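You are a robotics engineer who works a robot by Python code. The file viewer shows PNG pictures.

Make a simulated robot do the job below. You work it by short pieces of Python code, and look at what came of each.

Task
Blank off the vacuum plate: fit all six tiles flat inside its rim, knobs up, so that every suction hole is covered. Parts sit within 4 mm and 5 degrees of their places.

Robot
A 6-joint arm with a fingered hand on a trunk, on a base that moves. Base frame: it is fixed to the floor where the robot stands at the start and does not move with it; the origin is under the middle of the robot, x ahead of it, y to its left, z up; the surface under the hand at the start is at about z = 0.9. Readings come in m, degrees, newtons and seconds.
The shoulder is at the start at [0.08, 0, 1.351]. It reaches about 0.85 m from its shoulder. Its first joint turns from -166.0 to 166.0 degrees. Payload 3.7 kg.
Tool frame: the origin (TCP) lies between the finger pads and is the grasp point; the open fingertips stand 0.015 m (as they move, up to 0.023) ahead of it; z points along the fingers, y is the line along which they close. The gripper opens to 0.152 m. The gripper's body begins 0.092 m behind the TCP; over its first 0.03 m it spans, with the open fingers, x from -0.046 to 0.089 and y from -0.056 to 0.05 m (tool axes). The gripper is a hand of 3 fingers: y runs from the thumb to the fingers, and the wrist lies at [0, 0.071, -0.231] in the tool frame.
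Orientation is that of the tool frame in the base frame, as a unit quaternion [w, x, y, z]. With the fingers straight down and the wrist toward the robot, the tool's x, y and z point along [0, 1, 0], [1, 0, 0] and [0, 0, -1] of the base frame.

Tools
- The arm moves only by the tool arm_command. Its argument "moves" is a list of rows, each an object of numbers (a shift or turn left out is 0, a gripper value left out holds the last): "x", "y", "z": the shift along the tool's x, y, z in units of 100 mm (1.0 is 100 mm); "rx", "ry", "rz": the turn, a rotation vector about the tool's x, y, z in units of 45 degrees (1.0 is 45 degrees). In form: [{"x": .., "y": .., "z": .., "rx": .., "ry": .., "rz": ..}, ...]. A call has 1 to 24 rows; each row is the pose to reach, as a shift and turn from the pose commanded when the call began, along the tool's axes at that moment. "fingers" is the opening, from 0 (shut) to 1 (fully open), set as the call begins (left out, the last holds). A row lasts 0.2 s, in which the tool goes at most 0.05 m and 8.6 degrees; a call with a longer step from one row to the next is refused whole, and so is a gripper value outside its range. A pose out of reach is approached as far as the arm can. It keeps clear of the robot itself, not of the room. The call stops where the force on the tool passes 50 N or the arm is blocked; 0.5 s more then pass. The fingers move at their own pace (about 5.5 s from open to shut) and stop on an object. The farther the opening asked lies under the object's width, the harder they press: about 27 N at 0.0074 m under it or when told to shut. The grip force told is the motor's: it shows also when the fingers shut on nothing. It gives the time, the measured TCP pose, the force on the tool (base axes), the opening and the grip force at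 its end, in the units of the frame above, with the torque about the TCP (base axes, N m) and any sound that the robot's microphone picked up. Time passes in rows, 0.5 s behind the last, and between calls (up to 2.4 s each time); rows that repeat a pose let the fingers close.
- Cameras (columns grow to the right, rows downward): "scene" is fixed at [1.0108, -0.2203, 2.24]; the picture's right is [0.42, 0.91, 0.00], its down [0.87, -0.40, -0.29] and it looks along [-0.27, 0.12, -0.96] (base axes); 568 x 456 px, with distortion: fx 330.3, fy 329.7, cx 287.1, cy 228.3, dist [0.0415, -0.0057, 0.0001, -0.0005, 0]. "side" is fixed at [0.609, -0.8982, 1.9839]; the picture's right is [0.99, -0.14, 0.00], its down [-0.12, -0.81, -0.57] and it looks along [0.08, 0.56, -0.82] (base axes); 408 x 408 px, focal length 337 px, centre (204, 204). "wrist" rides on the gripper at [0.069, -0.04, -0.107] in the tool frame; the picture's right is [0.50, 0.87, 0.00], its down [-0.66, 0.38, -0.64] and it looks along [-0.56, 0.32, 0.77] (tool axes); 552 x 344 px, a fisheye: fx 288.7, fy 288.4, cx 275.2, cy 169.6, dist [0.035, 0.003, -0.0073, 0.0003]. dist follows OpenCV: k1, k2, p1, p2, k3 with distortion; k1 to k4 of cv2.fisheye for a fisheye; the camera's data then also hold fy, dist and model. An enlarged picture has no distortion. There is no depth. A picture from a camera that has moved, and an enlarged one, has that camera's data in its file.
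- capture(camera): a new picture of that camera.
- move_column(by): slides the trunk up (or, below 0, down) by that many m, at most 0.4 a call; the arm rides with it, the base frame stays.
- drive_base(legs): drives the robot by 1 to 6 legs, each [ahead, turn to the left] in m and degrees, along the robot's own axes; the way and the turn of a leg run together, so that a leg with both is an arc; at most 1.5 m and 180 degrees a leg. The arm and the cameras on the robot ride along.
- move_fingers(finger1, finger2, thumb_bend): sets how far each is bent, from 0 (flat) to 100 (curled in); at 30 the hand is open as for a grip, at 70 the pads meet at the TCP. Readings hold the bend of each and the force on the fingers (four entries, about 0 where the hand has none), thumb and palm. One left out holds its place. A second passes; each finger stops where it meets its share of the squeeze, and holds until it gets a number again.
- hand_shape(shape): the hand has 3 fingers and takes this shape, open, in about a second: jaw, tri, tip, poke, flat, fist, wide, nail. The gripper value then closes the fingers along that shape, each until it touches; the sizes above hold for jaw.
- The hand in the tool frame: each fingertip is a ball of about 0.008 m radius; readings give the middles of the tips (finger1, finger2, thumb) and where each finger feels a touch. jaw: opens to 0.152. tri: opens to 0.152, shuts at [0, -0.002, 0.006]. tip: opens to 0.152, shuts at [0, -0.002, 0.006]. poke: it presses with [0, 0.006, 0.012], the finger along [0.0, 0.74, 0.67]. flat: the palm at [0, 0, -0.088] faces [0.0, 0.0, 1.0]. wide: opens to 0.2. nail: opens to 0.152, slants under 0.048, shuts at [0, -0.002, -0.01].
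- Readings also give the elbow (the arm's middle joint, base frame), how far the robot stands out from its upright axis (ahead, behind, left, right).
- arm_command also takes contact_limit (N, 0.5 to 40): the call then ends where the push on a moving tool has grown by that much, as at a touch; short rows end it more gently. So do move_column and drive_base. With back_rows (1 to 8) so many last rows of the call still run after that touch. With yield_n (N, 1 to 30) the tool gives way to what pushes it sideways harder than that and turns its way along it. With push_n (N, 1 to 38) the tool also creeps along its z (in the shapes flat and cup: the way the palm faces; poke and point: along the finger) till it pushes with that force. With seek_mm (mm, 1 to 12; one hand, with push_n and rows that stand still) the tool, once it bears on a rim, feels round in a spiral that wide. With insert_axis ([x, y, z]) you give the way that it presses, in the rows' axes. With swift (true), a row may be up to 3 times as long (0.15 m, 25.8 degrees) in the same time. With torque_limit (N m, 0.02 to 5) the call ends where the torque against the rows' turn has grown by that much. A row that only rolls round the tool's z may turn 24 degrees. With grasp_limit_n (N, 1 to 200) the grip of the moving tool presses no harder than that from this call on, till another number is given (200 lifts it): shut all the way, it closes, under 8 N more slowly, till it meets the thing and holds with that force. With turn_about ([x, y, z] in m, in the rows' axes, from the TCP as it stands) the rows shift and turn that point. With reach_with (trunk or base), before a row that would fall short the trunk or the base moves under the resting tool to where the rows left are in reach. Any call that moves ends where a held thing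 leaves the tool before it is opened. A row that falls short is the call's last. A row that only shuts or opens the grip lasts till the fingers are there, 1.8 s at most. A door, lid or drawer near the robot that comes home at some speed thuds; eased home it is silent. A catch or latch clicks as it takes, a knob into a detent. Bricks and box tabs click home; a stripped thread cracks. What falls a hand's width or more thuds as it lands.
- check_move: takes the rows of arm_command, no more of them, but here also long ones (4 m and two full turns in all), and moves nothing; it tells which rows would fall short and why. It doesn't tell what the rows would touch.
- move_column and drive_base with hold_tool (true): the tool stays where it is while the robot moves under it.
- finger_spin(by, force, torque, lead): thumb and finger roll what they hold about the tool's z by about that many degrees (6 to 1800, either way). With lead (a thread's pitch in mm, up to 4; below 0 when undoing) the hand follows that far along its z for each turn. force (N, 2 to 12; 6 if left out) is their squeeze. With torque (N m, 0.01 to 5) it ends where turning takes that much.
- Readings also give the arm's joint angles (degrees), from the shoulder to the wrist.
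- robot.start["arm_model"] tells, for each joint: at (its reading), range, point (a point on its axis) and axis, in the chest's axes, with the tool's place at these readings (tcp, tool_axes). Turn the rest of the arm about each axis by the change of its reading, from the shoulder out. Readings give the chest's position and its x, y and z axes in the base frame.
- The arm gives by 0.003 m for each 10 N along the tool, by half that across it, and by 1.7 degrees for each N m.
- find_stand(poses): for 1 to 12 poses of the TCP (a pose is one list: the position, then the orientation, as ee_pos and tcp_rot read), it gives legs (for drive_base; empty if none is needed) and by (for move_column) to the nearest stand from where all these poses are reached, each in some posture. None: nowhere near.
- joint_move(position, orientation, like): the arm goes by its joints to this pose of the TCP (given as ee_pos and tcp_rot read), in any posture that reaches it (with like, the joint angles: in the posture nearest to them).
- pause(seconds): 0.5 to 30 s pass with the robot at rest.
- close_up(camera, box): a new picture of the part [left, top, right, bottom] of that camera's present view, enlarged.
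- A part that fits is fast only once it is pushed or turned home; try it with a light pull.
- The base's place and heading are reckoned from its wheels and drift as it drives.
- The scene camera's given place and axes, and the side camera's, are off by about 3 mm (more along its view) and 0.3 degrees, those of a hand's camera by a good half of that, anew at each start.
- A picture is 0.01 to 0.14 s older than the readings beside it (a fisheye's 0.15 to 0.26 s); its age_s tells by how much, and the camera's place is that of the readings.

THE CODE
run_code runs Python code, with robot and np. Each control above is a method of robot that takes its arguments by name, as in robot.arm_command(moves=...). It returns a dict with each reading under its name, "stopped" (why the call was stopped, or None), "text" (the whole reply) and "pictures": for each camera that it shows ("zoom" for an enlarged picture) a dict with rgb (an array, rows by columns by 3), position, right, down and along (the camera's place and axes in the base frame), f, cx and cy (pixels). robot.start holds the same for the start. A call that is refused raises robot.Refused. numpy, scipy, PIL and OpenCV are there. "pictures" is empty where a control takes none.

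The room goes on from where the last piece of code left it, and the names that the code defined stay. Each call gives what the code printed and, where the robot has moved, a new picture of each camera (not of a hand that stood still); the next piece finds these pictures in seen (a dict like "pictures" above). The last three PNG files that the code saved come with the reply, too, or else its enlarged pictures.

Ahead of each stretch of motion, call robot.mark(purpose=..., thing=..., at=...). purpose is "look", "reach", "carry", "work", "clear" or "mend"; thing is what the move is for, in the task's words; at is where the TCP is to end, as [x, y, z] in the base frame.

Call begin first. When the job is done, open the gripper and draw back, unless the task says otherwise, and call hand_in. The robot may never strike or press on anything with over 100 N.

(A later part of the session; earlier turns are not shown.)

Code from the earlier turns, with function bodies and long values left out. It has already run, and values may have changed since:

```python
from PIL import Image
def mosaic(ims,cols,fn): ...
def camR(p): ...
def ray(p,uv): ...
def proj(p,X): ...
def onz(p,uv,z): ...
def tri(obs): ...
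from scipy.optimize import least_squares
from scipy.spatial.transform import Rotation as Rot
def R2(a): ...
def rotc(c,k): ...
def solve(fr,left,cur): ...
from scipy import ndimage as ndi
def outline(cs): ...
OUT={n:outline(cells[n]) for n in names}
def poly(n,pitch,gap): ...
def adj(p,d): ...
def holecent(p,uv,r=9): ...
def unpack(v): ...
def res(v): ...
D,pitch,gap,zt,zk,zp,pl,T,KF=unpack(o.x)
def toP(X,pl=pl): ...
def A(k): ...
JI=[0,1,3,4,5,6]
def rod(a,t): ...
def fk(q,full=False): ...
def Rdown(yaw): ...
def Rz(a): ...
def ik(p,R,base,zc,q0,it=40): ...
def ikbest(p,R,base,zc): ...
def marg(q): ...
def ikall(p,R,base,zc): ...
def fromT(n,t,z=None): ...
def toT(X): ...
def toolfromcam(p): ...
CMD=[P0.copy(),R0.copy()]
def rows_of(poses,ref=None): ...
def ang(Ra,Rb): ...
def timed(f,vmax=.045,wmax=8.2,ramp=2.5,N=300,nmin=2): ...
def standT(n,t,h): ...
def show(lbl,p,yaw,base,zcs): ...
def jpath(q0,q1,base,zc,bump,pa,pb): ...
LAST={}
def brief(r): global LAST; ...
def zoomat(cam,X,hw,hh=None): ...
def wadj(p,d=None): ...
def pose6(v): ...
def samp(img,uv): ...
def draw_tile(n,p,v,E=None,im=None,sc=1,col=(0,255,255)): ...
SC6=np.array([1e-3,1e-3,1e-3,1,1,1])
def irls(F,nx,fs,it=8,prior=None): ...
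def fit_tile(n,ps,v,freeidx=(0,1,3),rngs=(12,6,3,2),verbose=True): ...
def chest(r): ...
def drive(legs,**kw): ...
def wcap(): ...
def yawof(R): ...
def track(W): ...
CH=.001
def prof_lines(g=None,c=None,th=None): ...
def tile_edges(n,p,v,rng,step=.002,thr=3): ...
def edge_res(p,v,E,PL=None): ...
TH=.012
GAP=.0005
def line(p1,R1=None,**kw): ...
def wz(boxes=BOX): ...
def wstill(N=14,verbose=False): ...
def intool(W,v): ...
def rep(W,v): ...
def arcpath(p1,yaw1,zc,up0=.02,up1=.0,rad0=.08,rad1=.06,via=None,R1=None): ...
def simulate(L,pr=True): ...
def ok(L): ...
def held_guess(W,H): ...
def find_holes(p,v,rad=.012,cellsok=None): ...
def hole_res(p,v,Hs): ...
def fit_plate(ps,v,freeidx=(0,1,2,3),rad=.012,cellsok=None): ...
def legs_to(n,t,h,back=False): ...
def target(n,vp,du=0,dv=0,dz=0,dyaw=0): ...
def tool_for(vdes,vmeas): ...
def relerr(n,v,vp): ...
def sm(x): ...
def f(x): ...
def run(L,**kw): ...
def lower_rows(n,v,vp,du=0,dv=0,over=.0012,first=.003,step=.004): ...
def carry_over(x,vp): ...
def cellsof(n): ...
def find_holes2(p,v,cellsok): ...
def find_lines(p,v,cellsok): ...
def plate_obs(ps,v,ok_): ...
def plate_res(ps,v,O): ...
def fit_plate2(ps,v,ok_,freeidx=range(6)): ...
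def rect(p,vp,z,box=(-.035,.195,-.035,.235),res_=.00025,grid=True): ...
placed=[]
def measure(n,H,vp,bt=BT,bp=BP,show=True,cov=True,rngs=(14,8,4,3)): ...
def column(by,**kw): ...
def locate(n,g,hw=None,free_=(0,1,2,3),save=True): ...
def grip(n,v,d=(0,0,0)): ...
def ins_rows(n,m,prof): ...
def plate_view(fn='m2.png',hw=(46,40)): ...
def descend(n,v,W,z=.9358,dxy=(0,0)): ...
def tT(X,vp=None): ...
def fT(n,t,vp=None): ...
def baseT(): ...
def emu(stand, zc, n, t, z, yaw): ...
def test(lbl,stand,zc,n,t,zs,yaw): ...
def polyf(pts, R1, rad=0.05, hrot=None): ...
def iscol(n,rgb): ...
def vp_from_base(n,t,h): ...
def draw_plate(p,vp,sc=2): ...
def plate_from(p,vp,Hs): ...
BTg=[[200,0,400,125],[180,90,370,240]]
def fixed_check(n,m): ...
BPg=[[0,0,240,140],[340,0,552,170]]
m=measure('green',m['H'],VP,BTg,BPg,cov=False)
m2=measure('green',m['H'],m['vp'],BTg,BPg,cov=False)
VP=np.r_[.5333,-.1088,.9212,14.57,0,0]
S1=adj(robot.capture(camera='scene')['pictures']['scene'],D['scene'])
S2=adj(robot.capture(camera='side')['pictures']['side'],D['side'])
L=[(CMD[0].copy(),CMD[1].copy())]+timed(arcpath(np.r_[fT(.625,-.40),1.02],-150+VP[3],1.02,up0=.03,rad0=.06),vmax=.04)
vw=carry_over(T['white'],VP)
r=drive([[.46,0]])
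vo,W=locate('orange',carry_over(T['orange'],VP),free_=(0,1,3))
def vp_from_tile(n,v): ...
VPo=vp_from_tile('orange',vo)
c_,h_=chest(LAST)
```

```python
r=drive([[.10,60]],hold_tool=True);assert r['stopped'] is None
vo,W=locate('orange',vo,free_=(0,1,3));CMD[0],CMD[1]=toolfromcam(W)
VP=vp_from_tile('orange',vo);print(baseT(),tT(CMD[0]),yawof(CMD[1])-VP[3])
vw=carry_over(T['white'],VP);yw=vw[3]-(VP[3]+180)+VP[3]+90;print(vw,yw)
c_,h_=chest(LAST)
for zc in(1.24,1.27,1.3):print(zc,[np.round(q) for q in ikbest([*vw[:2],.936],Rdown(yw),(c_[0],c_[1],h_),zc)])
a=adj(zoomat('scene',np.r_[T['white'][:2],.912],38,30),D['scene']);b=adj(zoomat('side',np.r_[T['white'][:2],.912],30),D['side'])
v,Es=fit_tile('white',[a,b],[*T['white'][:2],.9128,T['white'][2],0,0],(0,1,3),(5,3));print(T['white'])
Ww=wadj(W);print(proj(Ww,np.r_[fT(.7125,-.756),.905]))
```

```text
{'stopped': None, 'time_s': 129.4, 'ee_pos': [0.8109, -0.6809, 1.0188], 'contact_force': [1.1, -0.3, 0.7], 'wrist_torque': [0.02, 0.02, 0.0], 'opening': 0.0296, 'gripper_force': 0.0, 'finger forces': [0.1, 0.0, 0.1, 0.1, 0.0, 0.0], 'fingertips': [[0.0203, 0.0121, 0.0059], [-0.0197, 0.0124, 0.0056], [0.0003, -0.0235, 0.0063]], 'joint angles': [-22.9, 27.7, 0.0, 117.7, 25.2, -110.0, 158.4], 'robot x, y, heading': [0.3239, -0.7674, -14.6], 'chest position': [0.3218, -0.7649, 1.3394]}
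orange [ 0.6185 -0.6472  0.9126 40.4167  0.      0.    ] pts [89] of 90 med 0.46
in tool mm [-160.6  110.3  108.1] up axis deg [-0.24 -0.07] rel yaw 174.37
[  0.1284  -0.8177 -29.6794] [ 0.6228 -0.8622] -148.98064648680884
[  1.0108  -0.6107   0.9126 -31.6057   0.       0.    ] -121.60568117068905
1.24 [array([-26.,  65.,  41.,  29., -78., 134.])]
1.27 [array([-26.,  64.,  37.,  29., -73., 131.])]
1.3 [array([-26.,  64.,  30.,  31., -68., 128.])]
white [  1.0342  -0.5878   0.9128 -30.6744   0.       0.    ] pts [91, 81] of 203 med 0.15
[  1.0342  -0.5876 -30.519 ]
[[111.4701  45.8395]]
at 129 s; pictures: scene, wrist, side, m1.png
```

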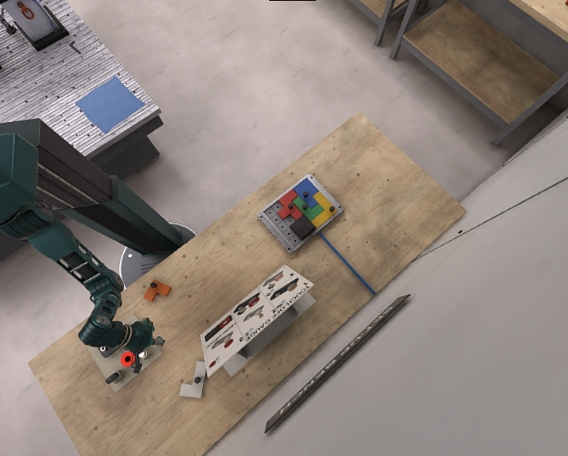

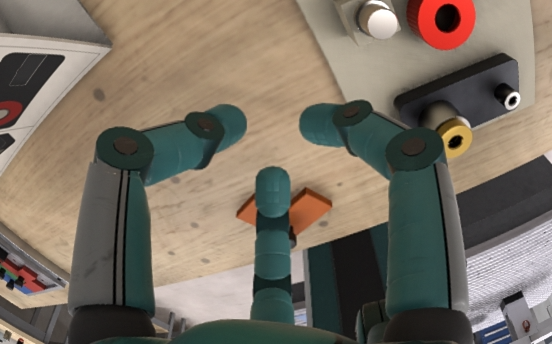

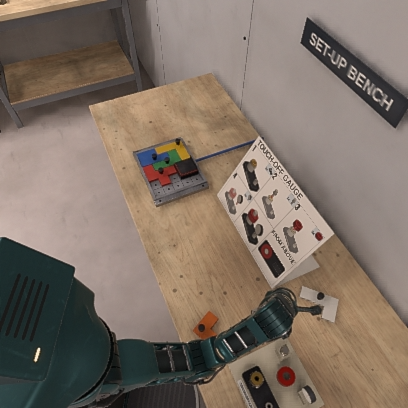

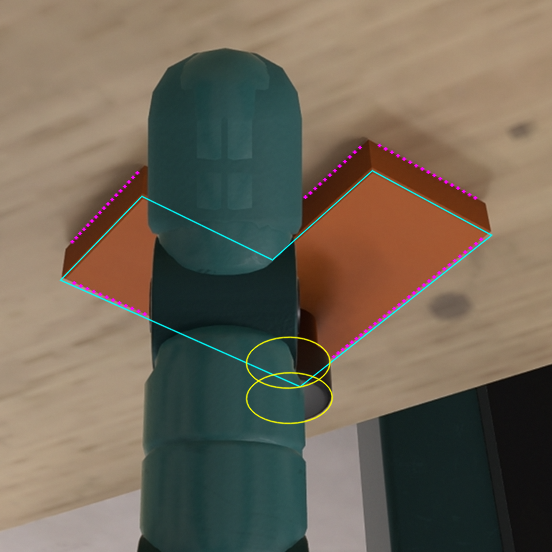

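```python
yw=-119.5
L=line(np.r_[vw[:2],1.019],Rdown(yw),vmax=.04);print(np.round(simulate(L,False)[-1]));ok(L)
robot.mark(purpose='reach',thing='white tile',at=[*map(float,vw[:2]),.936])
r=run(L,fingers=.27)
vw2,W=locate('white',vw);track(W)
Image.fromarray(robot.close_up(camera='scene',box=[120,320,250,440])['pictures']['zoom']['rgb']).save('hs.png')
```

```text
[-26.  65.  37.  30. -76. 130.]
every row is in reach
{'stopped': None, 'time_s': 131.4, 'ee_pos': [1.0084, -0.6111, 1.0222], 'contact_force': [-0.6, 0.0, 0.9], 'wrist_torque': [-0.05, 0.04, 0.0], 'opening': 0.0415, 'gripper_force': 0.0, 'finger forces': [0.0, 0.0, 0.0, 0.0, 0.1, 0.1], 'fingertips': [[0.0245, 0.0156, 0.0057], [-0.0252, 0.0137, 0.0057], [-0.0002, -0.0292, 0.0058]], 'joint angles': [-25.7, 64.7, 0.0, 38.9, 30.1, -77.0, 130.5], 'robot x, y, heading': [0.3239, -0.7674, -14.7], 'chest position': [0.3215, -0.7649, 1.3394]}
white [  1.0131  -0.6102   0.9081 -31.0285   0.       0.    ] pts [117] of 157 med 0.85
in tool mm [  1.8  -4.2 113.7] up axis deg [0.1  0.18] rel yaw 88.32
tool [ 1.0094 -0.6126  1.0218] -119.35 minus cmd mm [-1.4077 -1.9177  2.7824] deg [-0.2024 -0.0025  0.1514]
at 131 s; pictures: scene, wrist, side, m1.png, hs.png
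```

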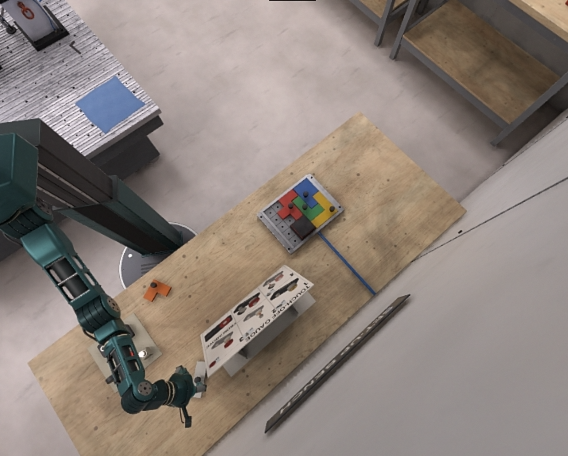

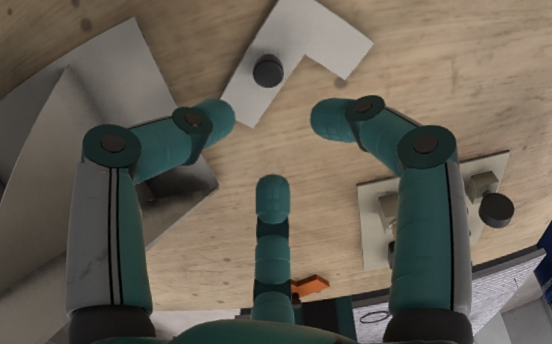

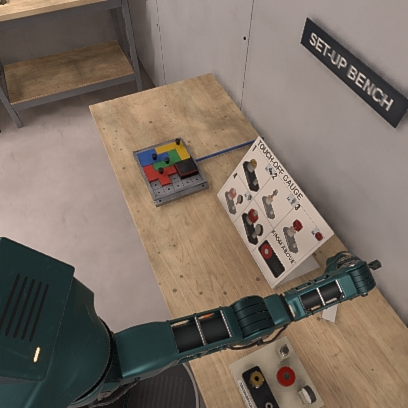

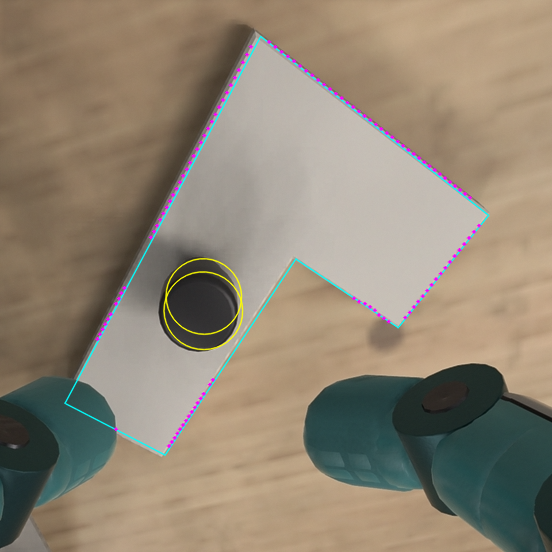

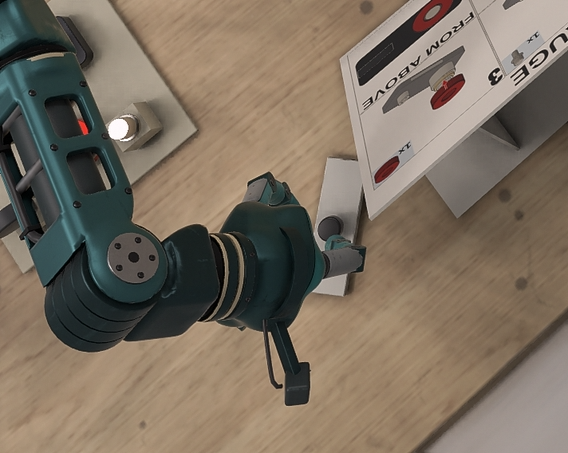

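```python
r=column(-.064)
W=wcap();track(W)
Yw=[wadj(p) for p in wz([[200,0,330,110],[300,10,420,130],[180,70,340,210]])]
mosaic([p['rgb'] for p in Yw],3,'m1.png')
```

```text
{'stopped': None, 'time_s': 132.7, 'ee_pos': [1.0084, -0.6119, 0.9581], 'contact_force': [0.3, 0.3, 0.5], 'wrist_torque': [0.02, 0.01, 0.0], 'opening': 0.0415, 'gripper_force': 0.0, 'finger forces': [0.1, 0.0, 0.0, 0.1, 0.0, 0.0], 'fingertips': [[0.0245, 0.0156, 0.0057], [-0.0252, 0.0137, 0.0057], [-0.0002, -0.0292, 0.0058]], 'joint angles': [-25.7, 64.4, 0.0, 39.4, 30.1, -77.1, 130.6], 'robot x, y, heading': [0.3239, -0.7674, -14.7], 'chest position': [0.321, -0.7653, 1.2761]}
tool [ 1.0078 -0.6116  0.9588] -119.33 minus cmd mm [-3.0349 -0.8796  3.1051] deg [-0.1687 -0.2019  0.1693]
at 133 s; pictures: scene, wrist, side, m1.png
```

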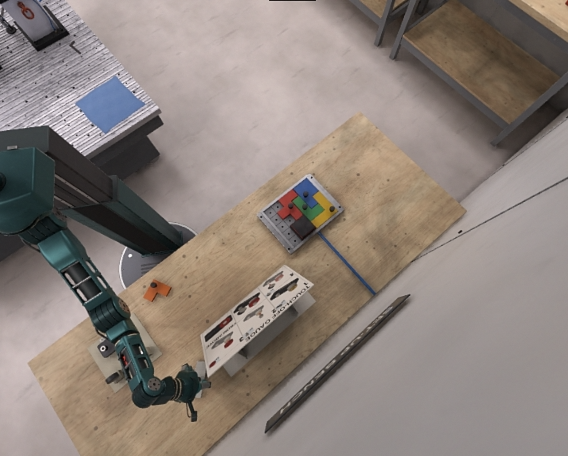

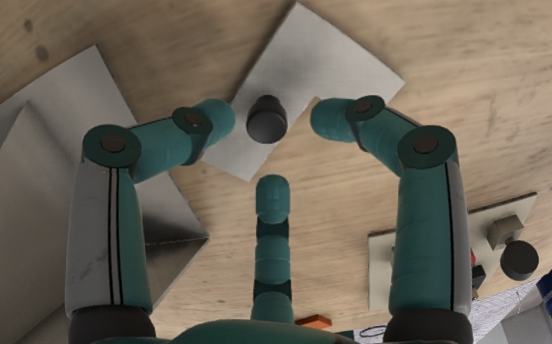

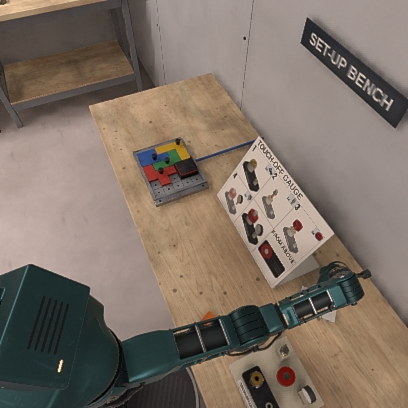

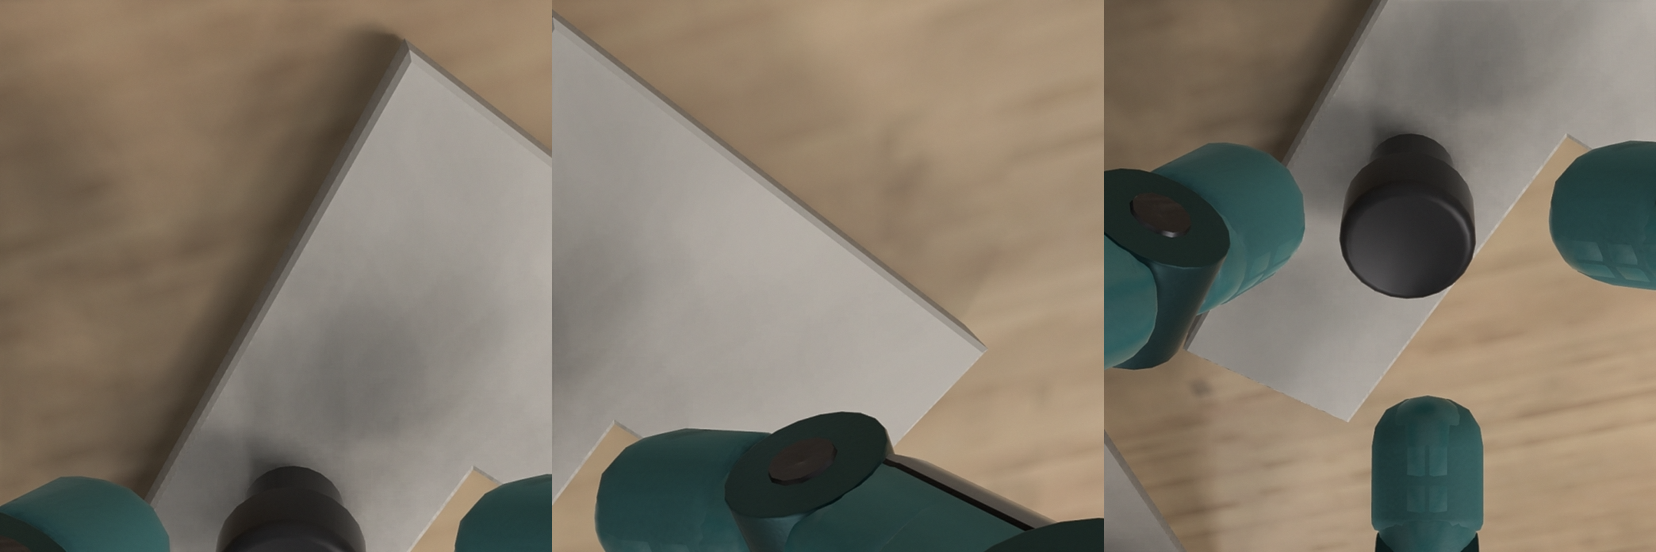

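```python
_te=tile_edges
def tile_edges(n,p,v,rng,step=.002,thr=3):
    if n!='white':return _te(n,p,v,rng,step,thr)
    t,R=pose6(v);P=poly(n,.04,0);img=ndi.gaussian_filter(p['rgb'].astype(float),(.7,.7,0));H,W=img.shape[:2];M=[];Tn=[];UV=[];KI=[]
    S=np.arange(-rng-1,rng+1.01,.25);PL=prof_lines()
    for i in range(len(P)):
        a,b=P[i],P[(i+1)%len(P)];l=np.linalg.norm(b-a);d=np.r_[(b-a)/l,0];nn=np.array([d[1],-d[0],0])
        m=np.r_[a,0]+np.arange(.003,l-.0025,step)[:,None]*d;X=m@R.T+t
        uv=proj(p,X);tg=proj(p,X+R@d*1e-3)-uv;tg/=np.linalg.norm(tg,axis=1)[:,None];nr=np.c_[tg[:,1],-tg[:,0]]
        nr*=np.sign(((proj(p,X+R@nn*1e-3)-uv)*nr).sum(1))[:,None]
        U=np.stack([proj(p,(m-nn*i_+[0,0,z_])@R.T+t) for i_,z_ in PL[:2]]);ki=((U-uv)*nr).sum(2).argmax(0);uv=U[ki,np.arange(len(m))]
        pr=samp(img,uv[:,None]+S[None,:,None]*nr[:,None]);g=np.linalg.norm(pr[:,4:]-pr[:,:-4],axis=2);Sg=S[2:-2];g=ndi.gaussian_filter1d(g,1.5,axis=1)
        ins=samp(img,proj(p,(m-nn*.003)@R.T+t))
        for j in range(len(m)):
            if not(4<uv[j,0]<W-5 and 4<uv[j,1]<H-5) or ins[j].mean()<70 or np.ptp(ins[j])>.2*ins[j].max():continue
            pk=[k for k in range(1,len(Sg)-1) if g[j,k]>=g[j,k-1] and g[j,k]>g[j,k+1] and g[j,k]>max(4,.15*g[j].max())]
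            if not pk:continue
            k=min(pk,key=lambda k:abs(Sg[k]));s_=Sg[k]+.125*(g[j,k-1]-g[j,k+1])/(g[j,k-1]-2*g[j,k]+g[j,k+1])
            M.append(m[j]);Tn.append(d);UV.append(uv[j]+s_*nr[j]);KI.append(ki[j])
    return np.array(M).reshape(-1,3),np.array(Tn).reshape(-1,3),np.array(UV).reshape(-1,2),np.array(KI,int)
def from_corners(n,v,obs,fi=(0,1,2,3)):
    v=np.array(v,float);fi=list(fi);P=np.c_[poly(n,.04,GAP),np.full(len(OUT[n][0]),-CH)];t,R=pose6(v)
    idx=[np.linalg.norm(proj(p,P@R.T+t)-uv,axis=1).argmin() for p,uv in obs]
    def F(x):
        w_=v.copy();w_[fi]+=x*SC6[fi];t,R=pose6(w_);return np.concatenate([proj(p,R@P[i]+t)[0]-uv for (p,uv),i in zip(obs,idx)])
    x,r=irls(F,len(fi),1.5);v[fi]+=x*SC6[fi];print('corners',v,np.abs(r).max());return v
v=from_corners('white',vw2,[(Yw[0],(409,49)),(Yw[1],(435,350)),(Yw[2],(246,421)),(Yw[2],(81,348)),(Yw[2],(463,137))])
vw2,Es=fit_tile('white',Yw,v,(0,1,2,3),(4,3,2));rep(W,vw2)
t,_=intool(W,vw2);assert np.linalg.norm(t[:2])<.008 and .042<t[2]<.05
p,R=toolfromcam(W);Lx=line(CMD[0]+vw2[:3]+[0,0,.0235]-p,vmax=.02);ok(Lx)
r=run(Lx,fingers=.22);W=wcap();track(W)
Image.fromarray(draw_tile('white',wadj(W),vw2,sc=2)).save('m1.png')
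```

```text
corners [  1.0079  -0.6087   0.9134 -31.044    0.       0.    ] 4.115225830821373
white [  1.008   -0.6084   0.9138 -31.1706   0.       0.    ] pts [53, 47, 72] of 178 med 0.16
in tool mm [-1.6 -2.9 44.9] up axis deg [0.26 0.05] rel yaw 88.16
every row is in reach
{'stopped': None, 'time_s': 134.0, 'ee_pos': [1.0082, -0.6089, 0.9349], 'contact_force': [-0.7, 0.1, 0.4], 'wrist_torque': [-0.04, 0.02, -0.01], 'opening': 0.0321, 'gripper_force': 0.1, 'finger forces': [0.1, 0.1, 0.0, 0.0, 0.1, 0.0], 'fingertips': [[0.021, 0.0121, 0.0056], [-0.0211, 0.0123, 0.0063], [0.0003, -0.0247, 0.0065]], 'joint angles': [-26.0, 64.2, 0.0, 34.9, 30.6, -72.9, 128.4], 'robot x, y, heading': [0.3239, -0.7674, -14.7], 'chest position': [0.321, -0.7653, 1.2761]}
tool [ 1.0068 -0.6092  0.9339] -119.31 minus cmd mm [-4.2461 -1.6764 -0.3047] deg [-0.1702 -0.035   0.1861]
at 134 s; pictures: scene, wrist, side, m1.png
```

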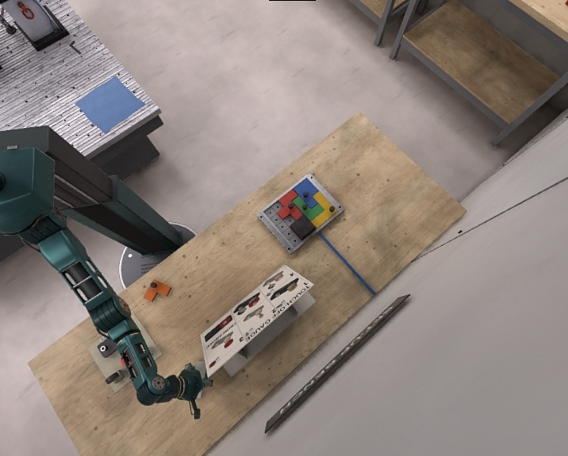

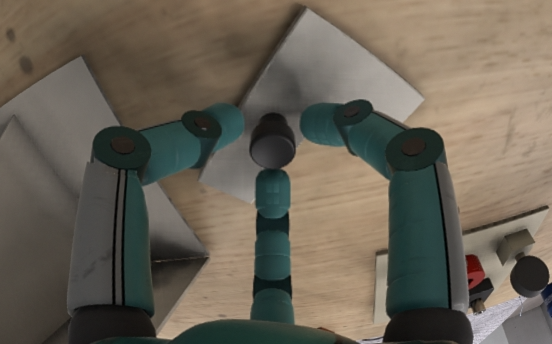

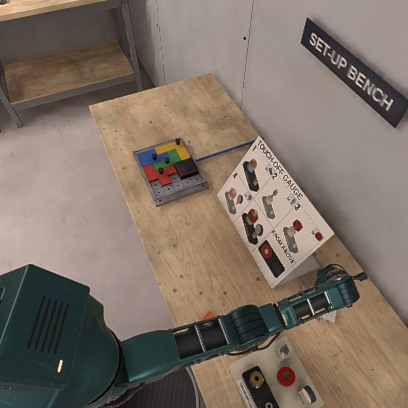

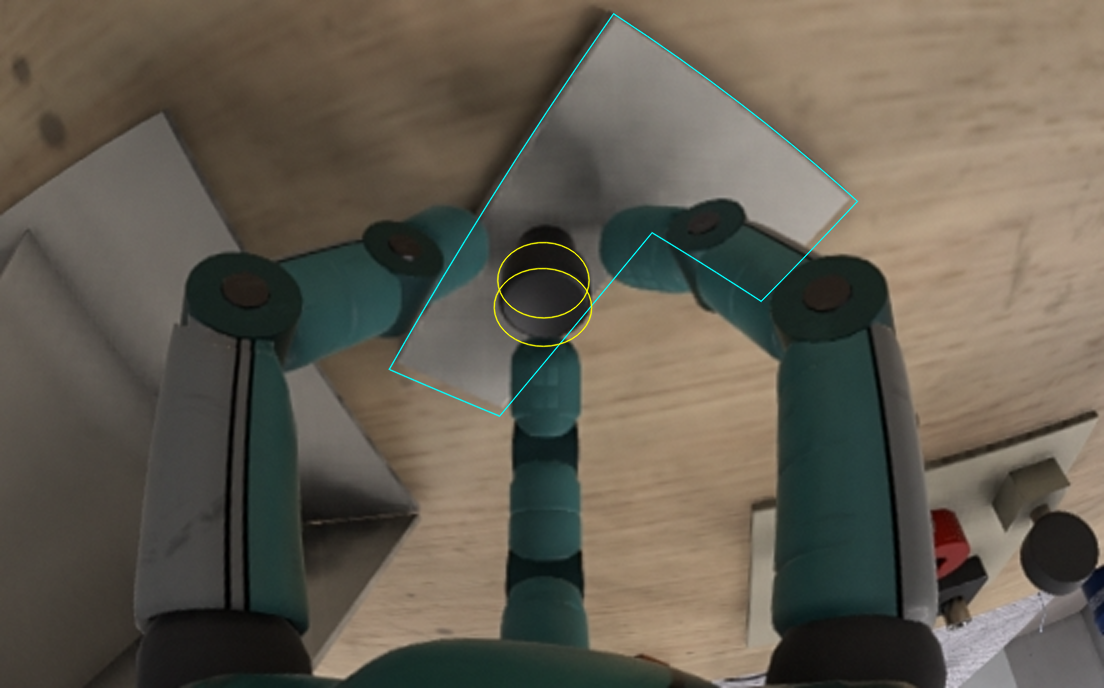

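```python
r=run([(CMD[0].copy(),CMD[1].copy())]*2,fingers=0.0)
W=wcap();track(W)
BTw=[[210,0,340,115],[310,10,440,135],[180,90,340,230]]
Yw=[wadj(p) for p in wz(BTw)]
mosaic([p['rgb'] for p in Yw],3,'m1.png')
```

```text
{'stopped': None, 'time_s': 135.3, 'ee_pos': [1.0085, -0.6087, 0.9347], 'contact_force': [0.0, 0.0, 0.7], 'wrist_torque': [0.01, 0.0, -0.01], 'opening': 0.0169, 'gripper_force': 19.2, 'finger forces': [17.6, 15.5, 0.0, 0.0, 18.1, 0.1], 'fingertips': [[0.014, 0.0078, 0.0064], [-0.0136, 0.0082, 0.0052], [0.0, -0.0156, 0.006]], 'joint angles': [-26.0, 64.1, 0.0, 35.0, 30.7, -72.9, 128.4], 'robot x, y, heading': [0.3239, -0.7674, -14.7], 'chest position': [0.3212, -0.7652, 1.2761]}
mean force: [0.37, -0.06, 0.22]
tool [ 1.0071 -0.6091  0.9338] -119.29 minus cmd mm [-3.9696 -1.5106 -0.4612] deg [-0.1711 -0.0758  0.2096]
at 135 s; pictures: scene, wrist, side, m1.png
```

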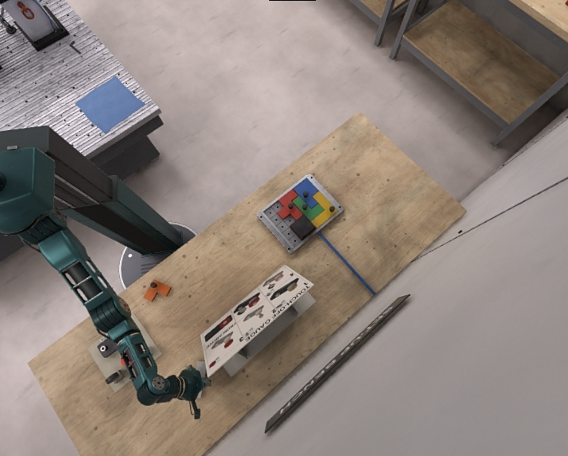

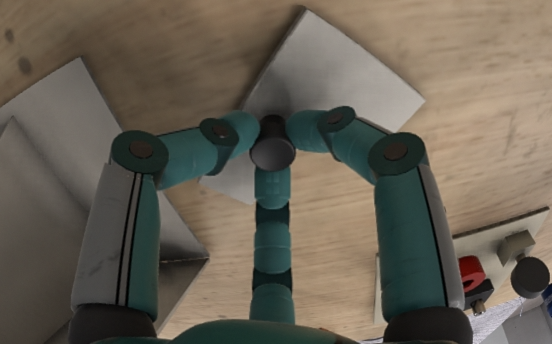

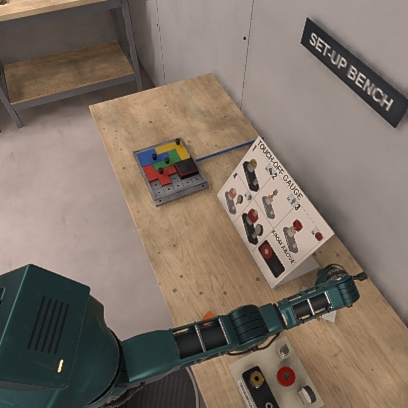

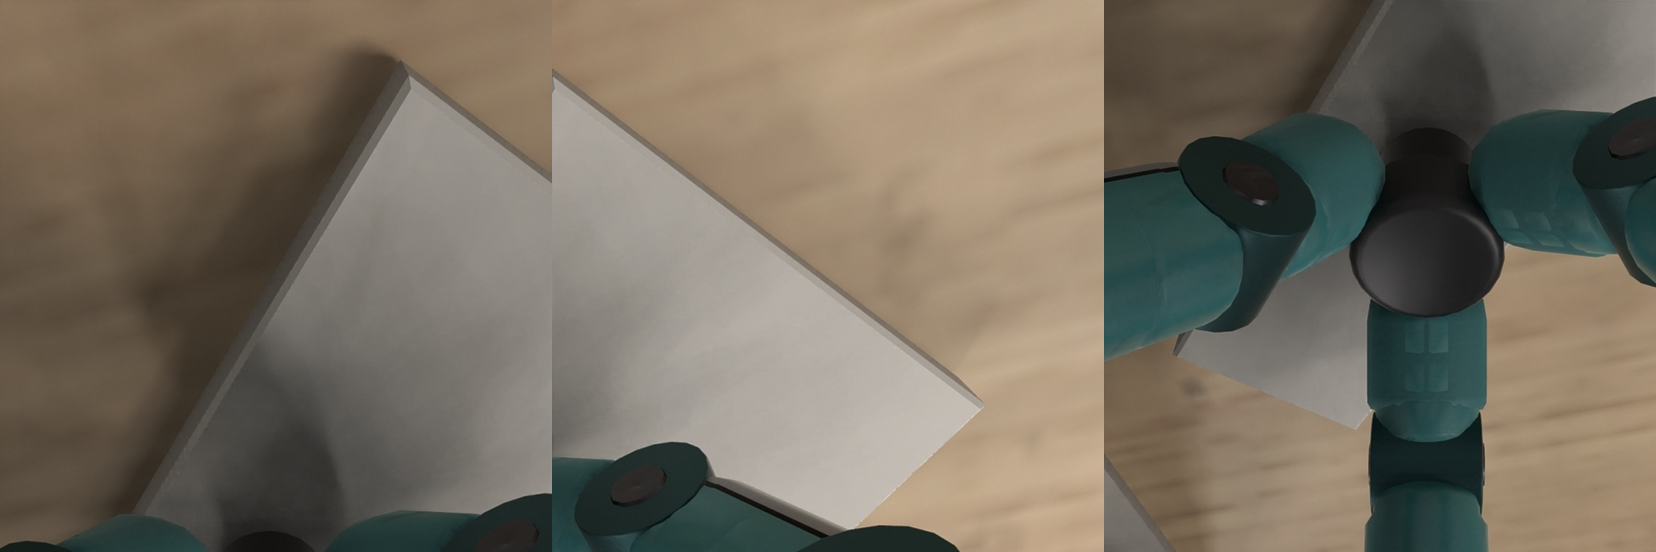

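```python
v=from_corners('white',vw2,[(Yw[0],(408,77)),(Yw[1],(432,406)),(Yw[2],(252,429)),(Yw[2],(68,354))])
vw3,Es=fit_tile('white',Yw,v,(0,1,2,3),(4,3,2));rep(W,vw3);HW=intool(W,vw3)
VP=vp_from_tile('white',np.r_[vw3[:3],vw3[3]-.3]);print(VP,baseT())
robot.mark(purpose='carry',thing='white tile',at=[*map(float,target('white',VP)[:2]),.957])
r=column(.11)
W=wcap();Yw=[wadj(p) for p in wz(BTw)]
v,Es=fit_tile('white',Yw,held_guess(W,HW),range(6),(6,4,3,2));rep(W,v)
mosaic([draw_tile('white',p,v,E) for p,E in zip(Yw,Es)],3,'m1.png')
# hand + tile point cloud in the tool frame (x,y,z,radius)
Pw=poly('white',.04,0);cloud=[np.r_[HW[0]+HW[1]@[*q,z_],0] for q in Pw for z_ in(0,-TH)]
for a in(30,150,270):
    e=np.array([np.cos(np.radians(a)),np.sin(np.radians(a))]);cloud+=[np.r_[e*.048,-.043,.014],np.r_[e*.04,-.095,.016]]
cloud+=[(.072,-.042,-.112,.024),(0,0,-.12,.056),(0,.035,-.185,.045),(0,.071,-.231,.06)];cloud=np.array(cloud)
def clearance(p,R):
    X=p+cloud[:,:3]@R.T;Q=np.c_[tT(X),X[:,2]];a=np.array([.7125,.905]);b=np.array([.8625,1.165]);d=b-a
    k=np.clip((Q[:,[0,2]]-a)@d/(d@d),0,1);dn=np.linalg.norm(Q[:,[0,2]]-a-k[:,None]*d,axis=1);dt=np.maximum(0,np.maximum(-.756-Q[:,1],Q[:,1]+.334))
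    return (np.hypot(dn,dt)-cloud[:,3]).min(),(Q[:,2]-cloud[:,3]).min(),(Q[:,0]+cloud[:,3]).max()
def report(L):
    Q=simulate(L,False)
    for (p,R),q in zip(L,Q):print(np.r_[tT(p),p[2]],'tilt',round(np.degrees(np.arccos(min(1,-R[2,2])))),np.round(q),np.round(clearance(p,R),3))
c_,h_=chest(LAST);Bs=(c_[0],c_[1],h_);q0=np.array(LAST['joint angles'])[JI];print(clearance(*CMD))
Pa=(np.r_[fT(.70,-.885),1.045],Rdown(-92+VP[3]));Pb=(np.r_[fT(.615,-.90),1.025],Rdown(96+VP[3]))
qa=ikbest(*Pa,Bs,c_[2]);qb=ikbest(*Pb,Bs,c_[2]);print(qa,qb)
L1=line(*Pa,vmax=.04);L2=timed(jpath(qa[0],qb[0],Bs,c_[2],np.array([3,0,0,0,0,0]),Pa,Pb),wmax=8.5,ramp=1.5);print(len(L1),len(L2));report(L1+L2)
```

```text
corners [  1.0064  -0.6091   0.9112 -31.0976   0.       0.    ] 1.2606229272334986
white [  1.0066  -0.6091   0.9113 -31.0325   0.       0.    ] pts [36, 38, 33] of 119 med 0.08
in tool mm [-0.4  0.2 22.5] up axis deg [0.15 0.11] rel yaw 88.26
[ 0.5292 -0.1105  0.9212 15.3035  0.      0.    ] [  0.1316  -0.8172 -29.9818]
{'stopped': None, 'time_s': 137.2, 'ee_pos': [1.0082, -0.6079, 1.0444], 'contact_force': [-0.3, -0.5, -1.1], 'wrist_torque': [0.02, 0.01, 0.01], 'opening': 0.0171, 'gripper_force': 27.0, 'finger forces': [24.7, 22.8, 0.0, 0.1, 25.6, 0.1], 'fingertips': [[0.014, 0.0078, 0.0064], [-0.0139, 0.0084, 0.0059], [0.0003, -0.0155, 0.005]], 'joint angles': [-26.0, 64.3, 0.0, 34.5, 30.7, -72.7, 128.2], 'robot x, y, heading': [0.3239, -0.7674, -14.7], 'chest position': [0.3207, -0.7655, 1.3873]}
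white [  1.008   -0.6084   1.0229 -31.4061   0.5287   1.2412] pts [26, 43, 27] of 105 med 0.06
in tool mm [-0.7  0.4 21.8] up axis deg [ 1.43 -0.09] rel yaw 87.97
(np.float64(0.03756401716823584), np.float64(1.010678117181418), np.float64(0.9432426795286979))
[] []
Traceback (most recent call last):
  File "code63", line 25, in <module>
    L1=line(*Pa,vmax=.04);L2=timed(jpath(qa[0],qb[0],Bs,c_[2],np.array([3,0,0,0,0,0]),Pa,Pb),wmax=8.5,ramp=1.5);print(len(L1),len(L2));report(L1+L2)
                                         ~~^^^
IndexError: list index out of range
at 137 s; pictures: scene, wrist, side, m1.png
```

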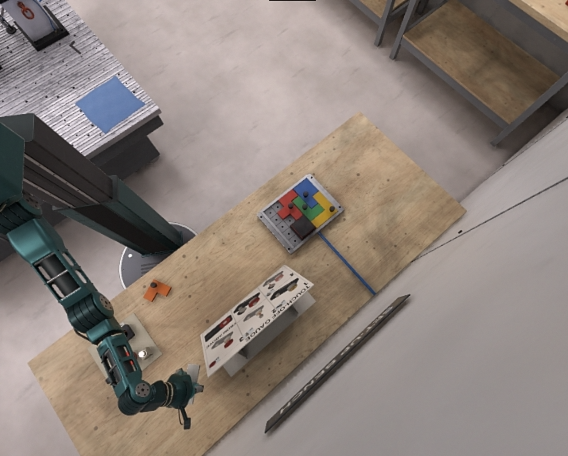

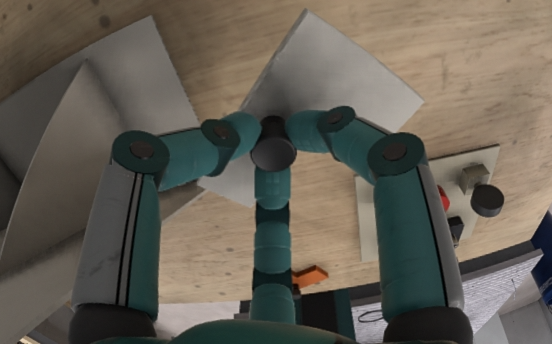

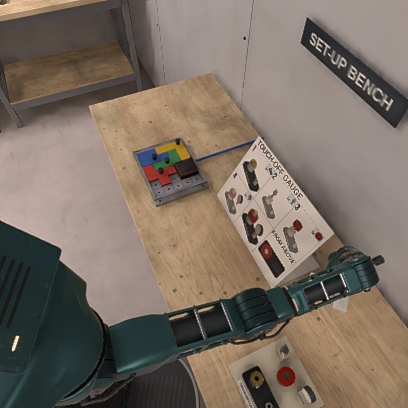

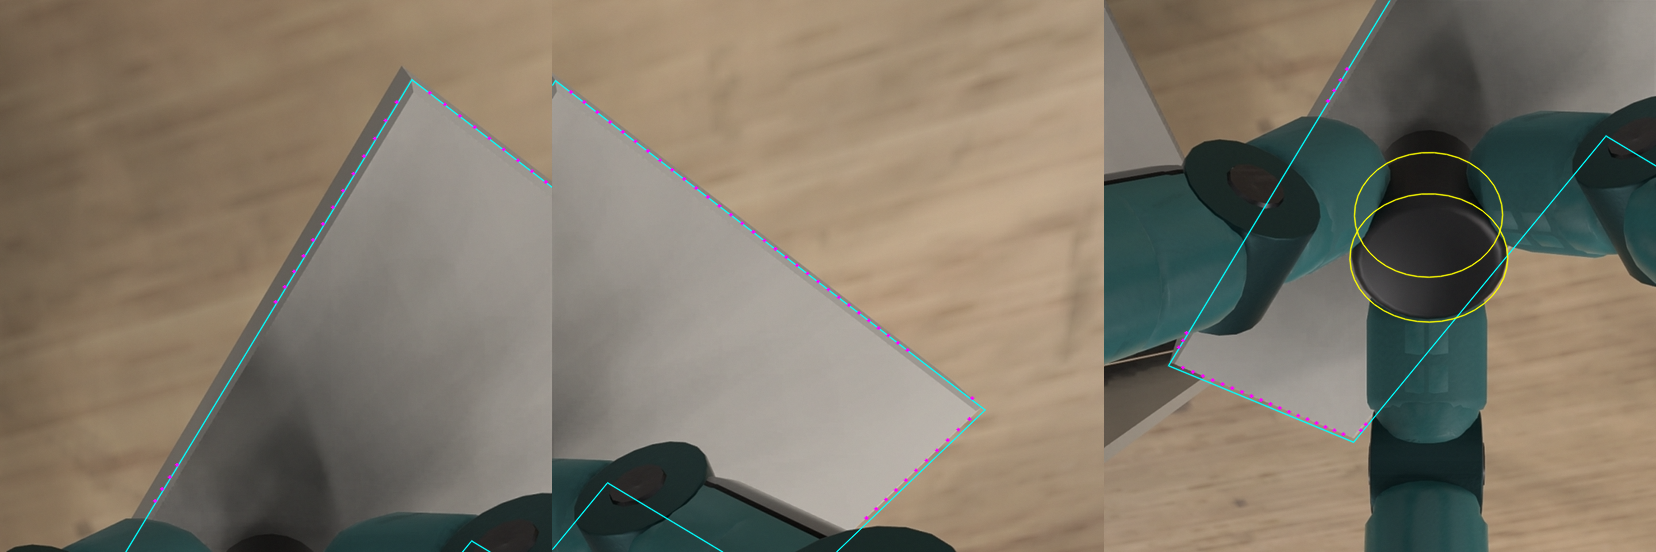

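```python
HW=intool(W,v)
Pb=(np.r_[fT(.615,-.87),1.028],Rdown(116+VP[3]));qb=ikbest(*Pb,Bs,c_[2]);print(q0,qb);qb=qb[0]
q0=ik(*CMD,Bs,c_[2],q0)[0]
def qpath(x,z): return q0+(qb-q0)*x+z[:6]*np.sin(np.pi*x)+z[6:12]*np.sin(2*np.pi*x)+z[12:]*np.sin(3*np.pi*x)
def fw(q):
    p,R=fk(q);return Rz(Bs[2])@p+[Bs[0],Bs[1],c_[2]],Rz(Bs[2])@Rot.from_matrix(R).as_matrix()
XS=np.linspace(0,1,25)
def cost(z):
    Q=[qpath(x,z) for x in XS];Ps=[fw(q) for q in Q];r=[]
    for x,q,(p,R) in zip(XS,Q,Ps):
        cs,zl,nm=clearance(p,R)
        r+=[max(0,min(.036+.35*x,.075)-cs)*30,max(0,min(1.01,.992+.15*(1-x))-zl)*30,max(0,nm-.95)*30,(1+R[2,2])*.25,max(0,-111-q[4])*.1,max(0,32-q[2])*.1]
    for a,b in zip(Ps,Ps[1:]): r+=list((a[0]-b[0])*3)+[np.radians(ang(a[1],b[1]))*.6]
    return np.array(r)
o=least_squares(cost,np.zeros(18),diff_step=None,max_nfev=40);zf=o.x;print(np.round(zf))
ea=CMD[0]-fw(q0)[0];f=lambda x:fw(qpath(x,zf))
Lall=timed(f,wmax=8.4,ramp=2);print(len(Lall),ea);report(Lall)
```

```text
[-26.   64.3  34.5  30.7 -72.7 128.2] [array([ -37.4918,   25.6855,  110.2151,  -41.878 , -114.1033, -133.7009])]
[ 10.  10. -13.  -0. -16.  -3.  -1.  -1.   0.  10.  -7.  13.   1.   1.   1.   1.   2.  -2.]
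34 [ 0.  0. -0.]
[ 0.8385 -0.8519  1.0471] tilt 1 [-26.  66.  32.  31. -72. 125.] [0.041 1.012 0.943]
[ 0.8386 -0.8654  1.0523] tilt 4 [-25.  66.  33.  31. -75. 120.] [0.05  1.014 0.942]
[ 0.8389 -0.8823  1.0587] tilt 8 [-24.  66.  35.  31. -79. 112.] [0.062 1.016 0.938]
[ 0.8391 -0.8976  1.064 ] tilt 11 [-23.  66.  36.  30. -84. 104.] [0.073 1.018 0.933]
[ 0.8391 -0.9112  1.0676] tilt 15 [-23.  65.  38.  30. -87.  97.] [0.083 1.019 0.925]
[ 0.8388 -0.9231  1.0694] tilt 18 [-22.  65.  39.  28. -91.  89.] [0.09  1.018 0.916]
[ 0.8383 -0.9334  1.0697] tilt 21 [-22.  64.  41.  27. -95.  82.] [0.085 1.017 0.906]
[ 0.8377 -0.9422  1.0686] tilt 24 [-21.  63.  42.  24. -98.  74.] [0.079 1.015 0.908]
[ 0.8372 -0.9494  1.0667] tilt 27 [ -21.   62.   44.   22. -101.   66.] [0.076 1.013 0.914]
[ 0.8368 -0.9553  1.0643] tilt 29 [ -21.   61.   45.   19. -103.   58.] [0.075 1.012 0.919]
[ 0.8367 -0.9598  1.0617] tilt 32 [ -21.   60.   46.   16. -105.   51.] [0.075 1.01  0.923]
[ 0.8368 -0.9631  1.0593] tilt 34 [ -22.   59.   48.   12. -107.   42.] [0.076 1.01  0.926]
[ 0.8372 -0.9653  1.0574] tilt 35 [ -22.   58.   49.    9. -109.   34.] [0.08  1.01  0.928]
[ 0.8378 -0.9664  1.056 ] tilt 37 [ -22.   57.   51.    5. -110.   26.] [0.085 1.011 0.928]
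[ 0.8384 -0.9666  1.0553] tilt 38 [ -22.   56.   53.    2. -110.   18.] [0.092 1.014 0.926]
[ 0.8389 -0.9661  1.0554] tilt 39 [ -22.   55.   55.   -2. -111.    9.] [0.101 1.015 0.923]
[ 0.8392 -0.9649  1.0562] tilt 40 [ -22.   54.   56.   -5. -111.    0.] [0.111 1.013 0.918]
[ 0.8389 -0.9632  1.0577] tilt 40 [ -23.   54.   58.   -9. -111.   -8.] [0.122 1.011 0.911]
[ 0.838  -0.9612  1.0598] tilt 41 [ -23.   53.   60.  -12. -111.  -17.] [0.134 1.01  0.905]
[ 0.8362 -0.959   1.0622] tilt 40 [ -23.   52.   63.  -15. -110.  -26.] [0.14  1.01  0.899]
[ 0.8333 -0.9567  1.0649] tilt 40 [ -23.   51.   65.  -19. -110.  -34.] [0.134 1.01  0.891]
[ 0.8291 -0.9544  1.0677] tilt 39 [ -23.   50.   67.  -21. -109.  -43.] [0.124 1.01  0.89 ]
[ 0.8235 -0.952   1.0703] tilt 37 [ -24.   49.   70.  -24. -108.  -52.] [0.116 1.011 0.889]
[ 0.8163 -0.9496  1.0726] tilt 36 [ -24.   48.   73.  -27. -108.  -60.] [0.109 1.012 0.885]
[ 0.8072 -0.9469  1.0743] tilt 33 [ -25.   47.   76.  -29. -107.  -69.] [0.106 1.013 0.878]
[ 0.7961 -0.9437  1.0751] tilt 31 [ -25.   45.   79.  -32. -106.  -78.] [0.105 1.015 0.868]
[ 0.7824 -0.9395  1.0746] tilt 27 [ -26.   44.   83.  -34. -106.  -86.] [0.108 1.015 0.855]
[ 0.7657 -0.9337  1.0724] tilt 24 [ -27.   42.   86.  -36. -106.  -95.] [0.114 1.015 0.837]
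[ 0.7451 -0.9255  1.0679] tilt 20 [ -28.   40.   90.  -37. -106. -103.] [0.114 1.014 0.814]
[ 0.7199 -0.9143  1.0605] tilt 15 [ -30.   37.   95.  -39. -107. -111.] [0.119 1.011 0.789]
[ 0.6894 -0.9003  1.0506] tilt 10 [ -32.   34.  100.  -40. -109. -119.] [0.115 1.006 0.758]
[ 0.654  -0.8846  1.039 ] tilt 5 [ -35.   30.  105.  -41. -111. -127.] [0.106 0.998 0.72 ]
[ 0.6249 -0.8734  1.0306] tilt 1 [ -37.   27.  109.  -42. -113. -132.] [0.11  0.994 0.689]
[ 0.615 -0.87   1.028] tilt 0 [ -37.   26.  110.  -42. -114. -134.] [0.113 0.993 0.678]
at 137 s; pictures: none, as the robot has not moved
```

```python
Pb=(np.r_[fT(.615,-.87),1.028],Rdown(120+VP[3]));qb=ikbest(*Pb,Bs,c_[2])[0];print(qb)
for xs in np.arange(.28,.42,.01):
    L2=timed(lambda x:f(xs+(1-xs)*x),wmax=8.45,ramp=1.6)
    if len(L2)<=24:break
L1=timed(lambda x:f(xs*x),wmax=8.45,ramp=1.6);print(xs,len(L1),len(L2))
C=np.array([clearance(*P) for P in L1+L2]);print(C.min(0),C.max(0));print(np.round(simulate(L1+L2,False)[:,4].min()))
ok((L1+L2)[1::2]+L2[-1:]);ok(L1)
r=run(L1);assert r['stopped'] is None
ok(L2);r=run(L2);assert r['stopped'] is None
W=wcap();track(W);Yw=[wadj(p) for p in wz(BTw)]
v,Es=fit_tile('white',Yw,held_guess(W,HW),range(6),(6,4,3,2));rep(W,v)
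mosaic([draw_tile('white',p,v,E) for p,E in zip(Yw,Es)],3,'m1.png')
```

```text
[ -37.2325   25.0784  111.347   -39.9111 -112.5676 -136.5019]
0.31000000000000005 11 24
[0.0414 0.9932 0.6776] [0.1363 1.019  0.9429]
-113.0
would fall short: row 13, 14, 15, 16, 17, 18 (row 13: joint 5 at its end (1 is at the shoulder); short by 0.017 m and 322.0 degrees; another posture of the arm reaches the last pose; with reach_with the robot looks for a place from which the rows are in reach)
Traceback (most recent call last):
  File "code65", line 8, in <module>
    ok((L1+L2)[1::2]+L2[-1:]);ok(L1)
    ~~^^^^^^^^^^^^^^^^^^^^^^^
  File "code26", line 20, in ok
    t=robot.check_move(moves=rows_of(L))['text'];print(t.split('\n')[0]);assert t.startswith('every row'),t
                                                                                ~~~~~~~~~~~~^^^^^^^^^^^^^
AssertionError: would fall short: row 13, 14, 15, 16, 17, 18 (row 13: joint 5 at its end (1 is at the shoulder); short by 0.017 m and 322.0 degrees; another posture of the arm reaches the last pose; with reach_with the robot looks for a place from which the rows are in reach)
fingertips at the last pose, as now bent (base frame): [[0.783, -0.694, 1.021], [0.802, -0.675, 1.023], [0.809, -0.7, 1.023]]
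at 137 s; pictures: scene, wrist, side
```

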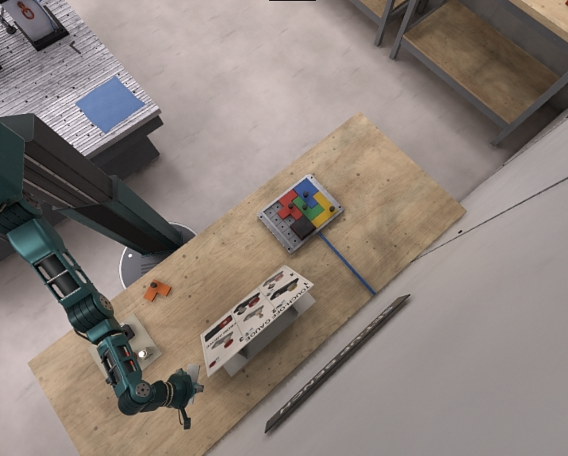

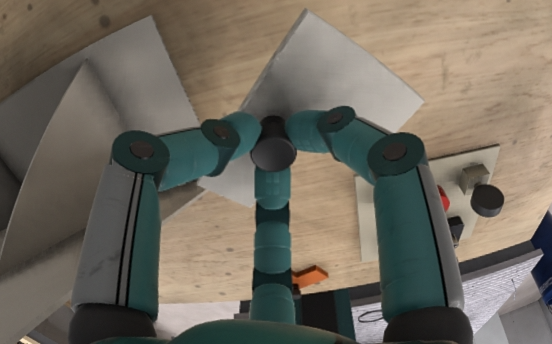

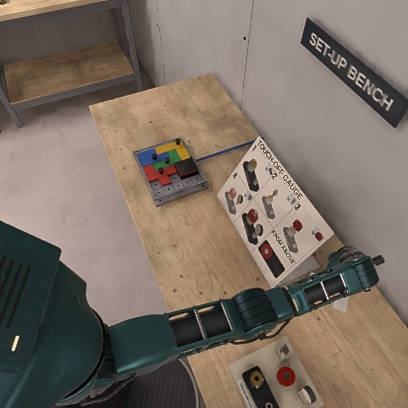

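```python
def rows_of(poses,ref=None):
    p0,R0_=ref or CMD;rows=[];prev=np.zeros(3)
    for p,R in poses:
        d=R0_.T@(p-p0)*10;r=Rot.from_matrix(R0_.T@R).as_rotvec(degrees=True);a=np.linalg.norm(r)
        if a>90:
            alt=r-360*r/a
            if np.linalg.norm(alt-prev)<np.linalg.norm(r-prev):r=alt
        prev=r;rows.append(dict(zip(('x','y','z','rx','ry','rz'),map(float,np.r_[d,r/45]))))
    return rows
def maxstep(L,ref):
    R_=np.array([[0,0,0]]+[[x['rx'],x['ry'],x['rz']] for x in rows_of(L,ref)])*45;return np.linalg.norm(np.diff(R_,axis=0),axis=1).max(),np.linalg.norm(R_[-1])
print(maxstep(L1,None),maxstep(L2,L1[-1]))
def timed_rv(g,wmax=8.4,ramp=1.6):
    S=np.linspace(0,1,200);Ls=[g(x) for x in S];R_=np.array([[x[k] for k in('x','y','z','rx','ry','rz')] for x in rows_of(Ls,Ls[0])]);d=np.diff(R_,axis=0)
    c=np.r_[0,np.cumsum(np.maximum(np.linalg.norm(d[:,:3],axis=1)/.45,np.linalg.norm(d[:,3:],axis=1)*45/wmax))];n=2
    while True:
        k=np.arange(n)+.5;v=np.minimum(1,np.minimum(k,n-k)/ramp)
        if v.sum()>=c[-1]:break
        n+=1
    return [g(x) for x in np.interp(np.cumsum(v)/v.sum()*c[-1],c,S)]
for xs in np.arange(.30,.5,.01):
    L2=timed_rv(lambda x:f(xs+(1-xs)*x))
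    if len(L2)<=24:break
L1=timed_rv(lambda x:f(xs*x));print(xs,len(L1),len(L2),maxstep(L1,None),maxstep(L2,L1[-1]))
ok((L1+L2)[1::2]+L2[-1:]);ok(L1)
r=run(L1);assert r['stopped'] is None
r=run(L2);assert r['stopped'] is None
W=wcap();track(W);Yw=[wadj(p) for p in wz(BTw)]
v,Es=fit_tile('white',Yw,held_guess(W,HW),range(6),(6,4,3,2));rep(W,v)
mosaic([draw_tile('white',p,v,E) for p,E in zip(Yw,Es)],3,'m1.png')
```

```text
(np.float64(8.083977100798396), np.float64(76.59670097627513)) (np.float64(9.31532816958886), np.float64(183.5623224212313))
0.33 12 24 (np.float64(7.8663296400119265), np.float64(82.38115949730147)) (np.float64(8.288097410781102), np.float64(177.98923319658093))
every row is in reach
every row is in reach
{'stopped': None, 'time_s': 140.1, 'ee_pos': [1.0388, -0.7149, 1.064], 'contact_force': [-1.2, -0.3, -1.0], 'wrist_torque': [-0.02, 0.04, 0.01], 'opening': 0.0169, 'gripper_force': 26.7, 'finger forces': [25.0, 22.8, 0.1, 0.0, 25.6, 0.0], 'fingertips': [[0.014, 0.0078, 0.0064], [-0.0139, 0.0084, 0.0059], [0.0003, -0.0155, 0.005]], 'joint angles': [-21.3, 59.5, 0.0, 49.0, 16.4, -106.2, 49.5], 'robot x, y, heading': [0.3239, -0.7674, -14.7], 'chest position': [0.3205, -0.7656, 1.3873]}
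{'stopped': None, 'time_s': 145.4, 'ee_pos': [0.798, -0.6886, 1.0272], 'contact_force': [0.3, 0.2, -0.8], 'wrist_torque': [0.04, 0.0, -0.03], 'opening': 0.017, 'gripper_force': 27.1, 'finger forces': [25.9, 22.9, 0.0, 0.0, 25.5, 0.0], 'fingertips': [[0.014, 0.0078, 0.0064], [-0.0139, 0.0084, 0.0059], [0.0003, -0.0155, 0.005]], 'joint angles': [-37.4, 24.5, 0.0, 112.3, -39.9, -112.7, -136.7], 'robot x, y, heading': [0.3239, -0.7674, -14.7], 'chest position': [0.3205, -0.7658, 1.3873]}
tool [ 0.7977 -0.6885  1.028 ] 135.48 minus cmd mm [-3.6535 -0.003   0.006 ] deg [ 0.2119 -0.0572  0.1702]
white [   0.7981   -0.6876    1.0061 -136.6046    1.4592   -1.3008] pts [37, 48, 31] of 120 med 0.07
in tool mm [-0.9  0.3 21.9] up axis deg [1.76 0.02] rel yaw 87.92
at 145 s; pictures: scene, wrist, side, m1.png
```

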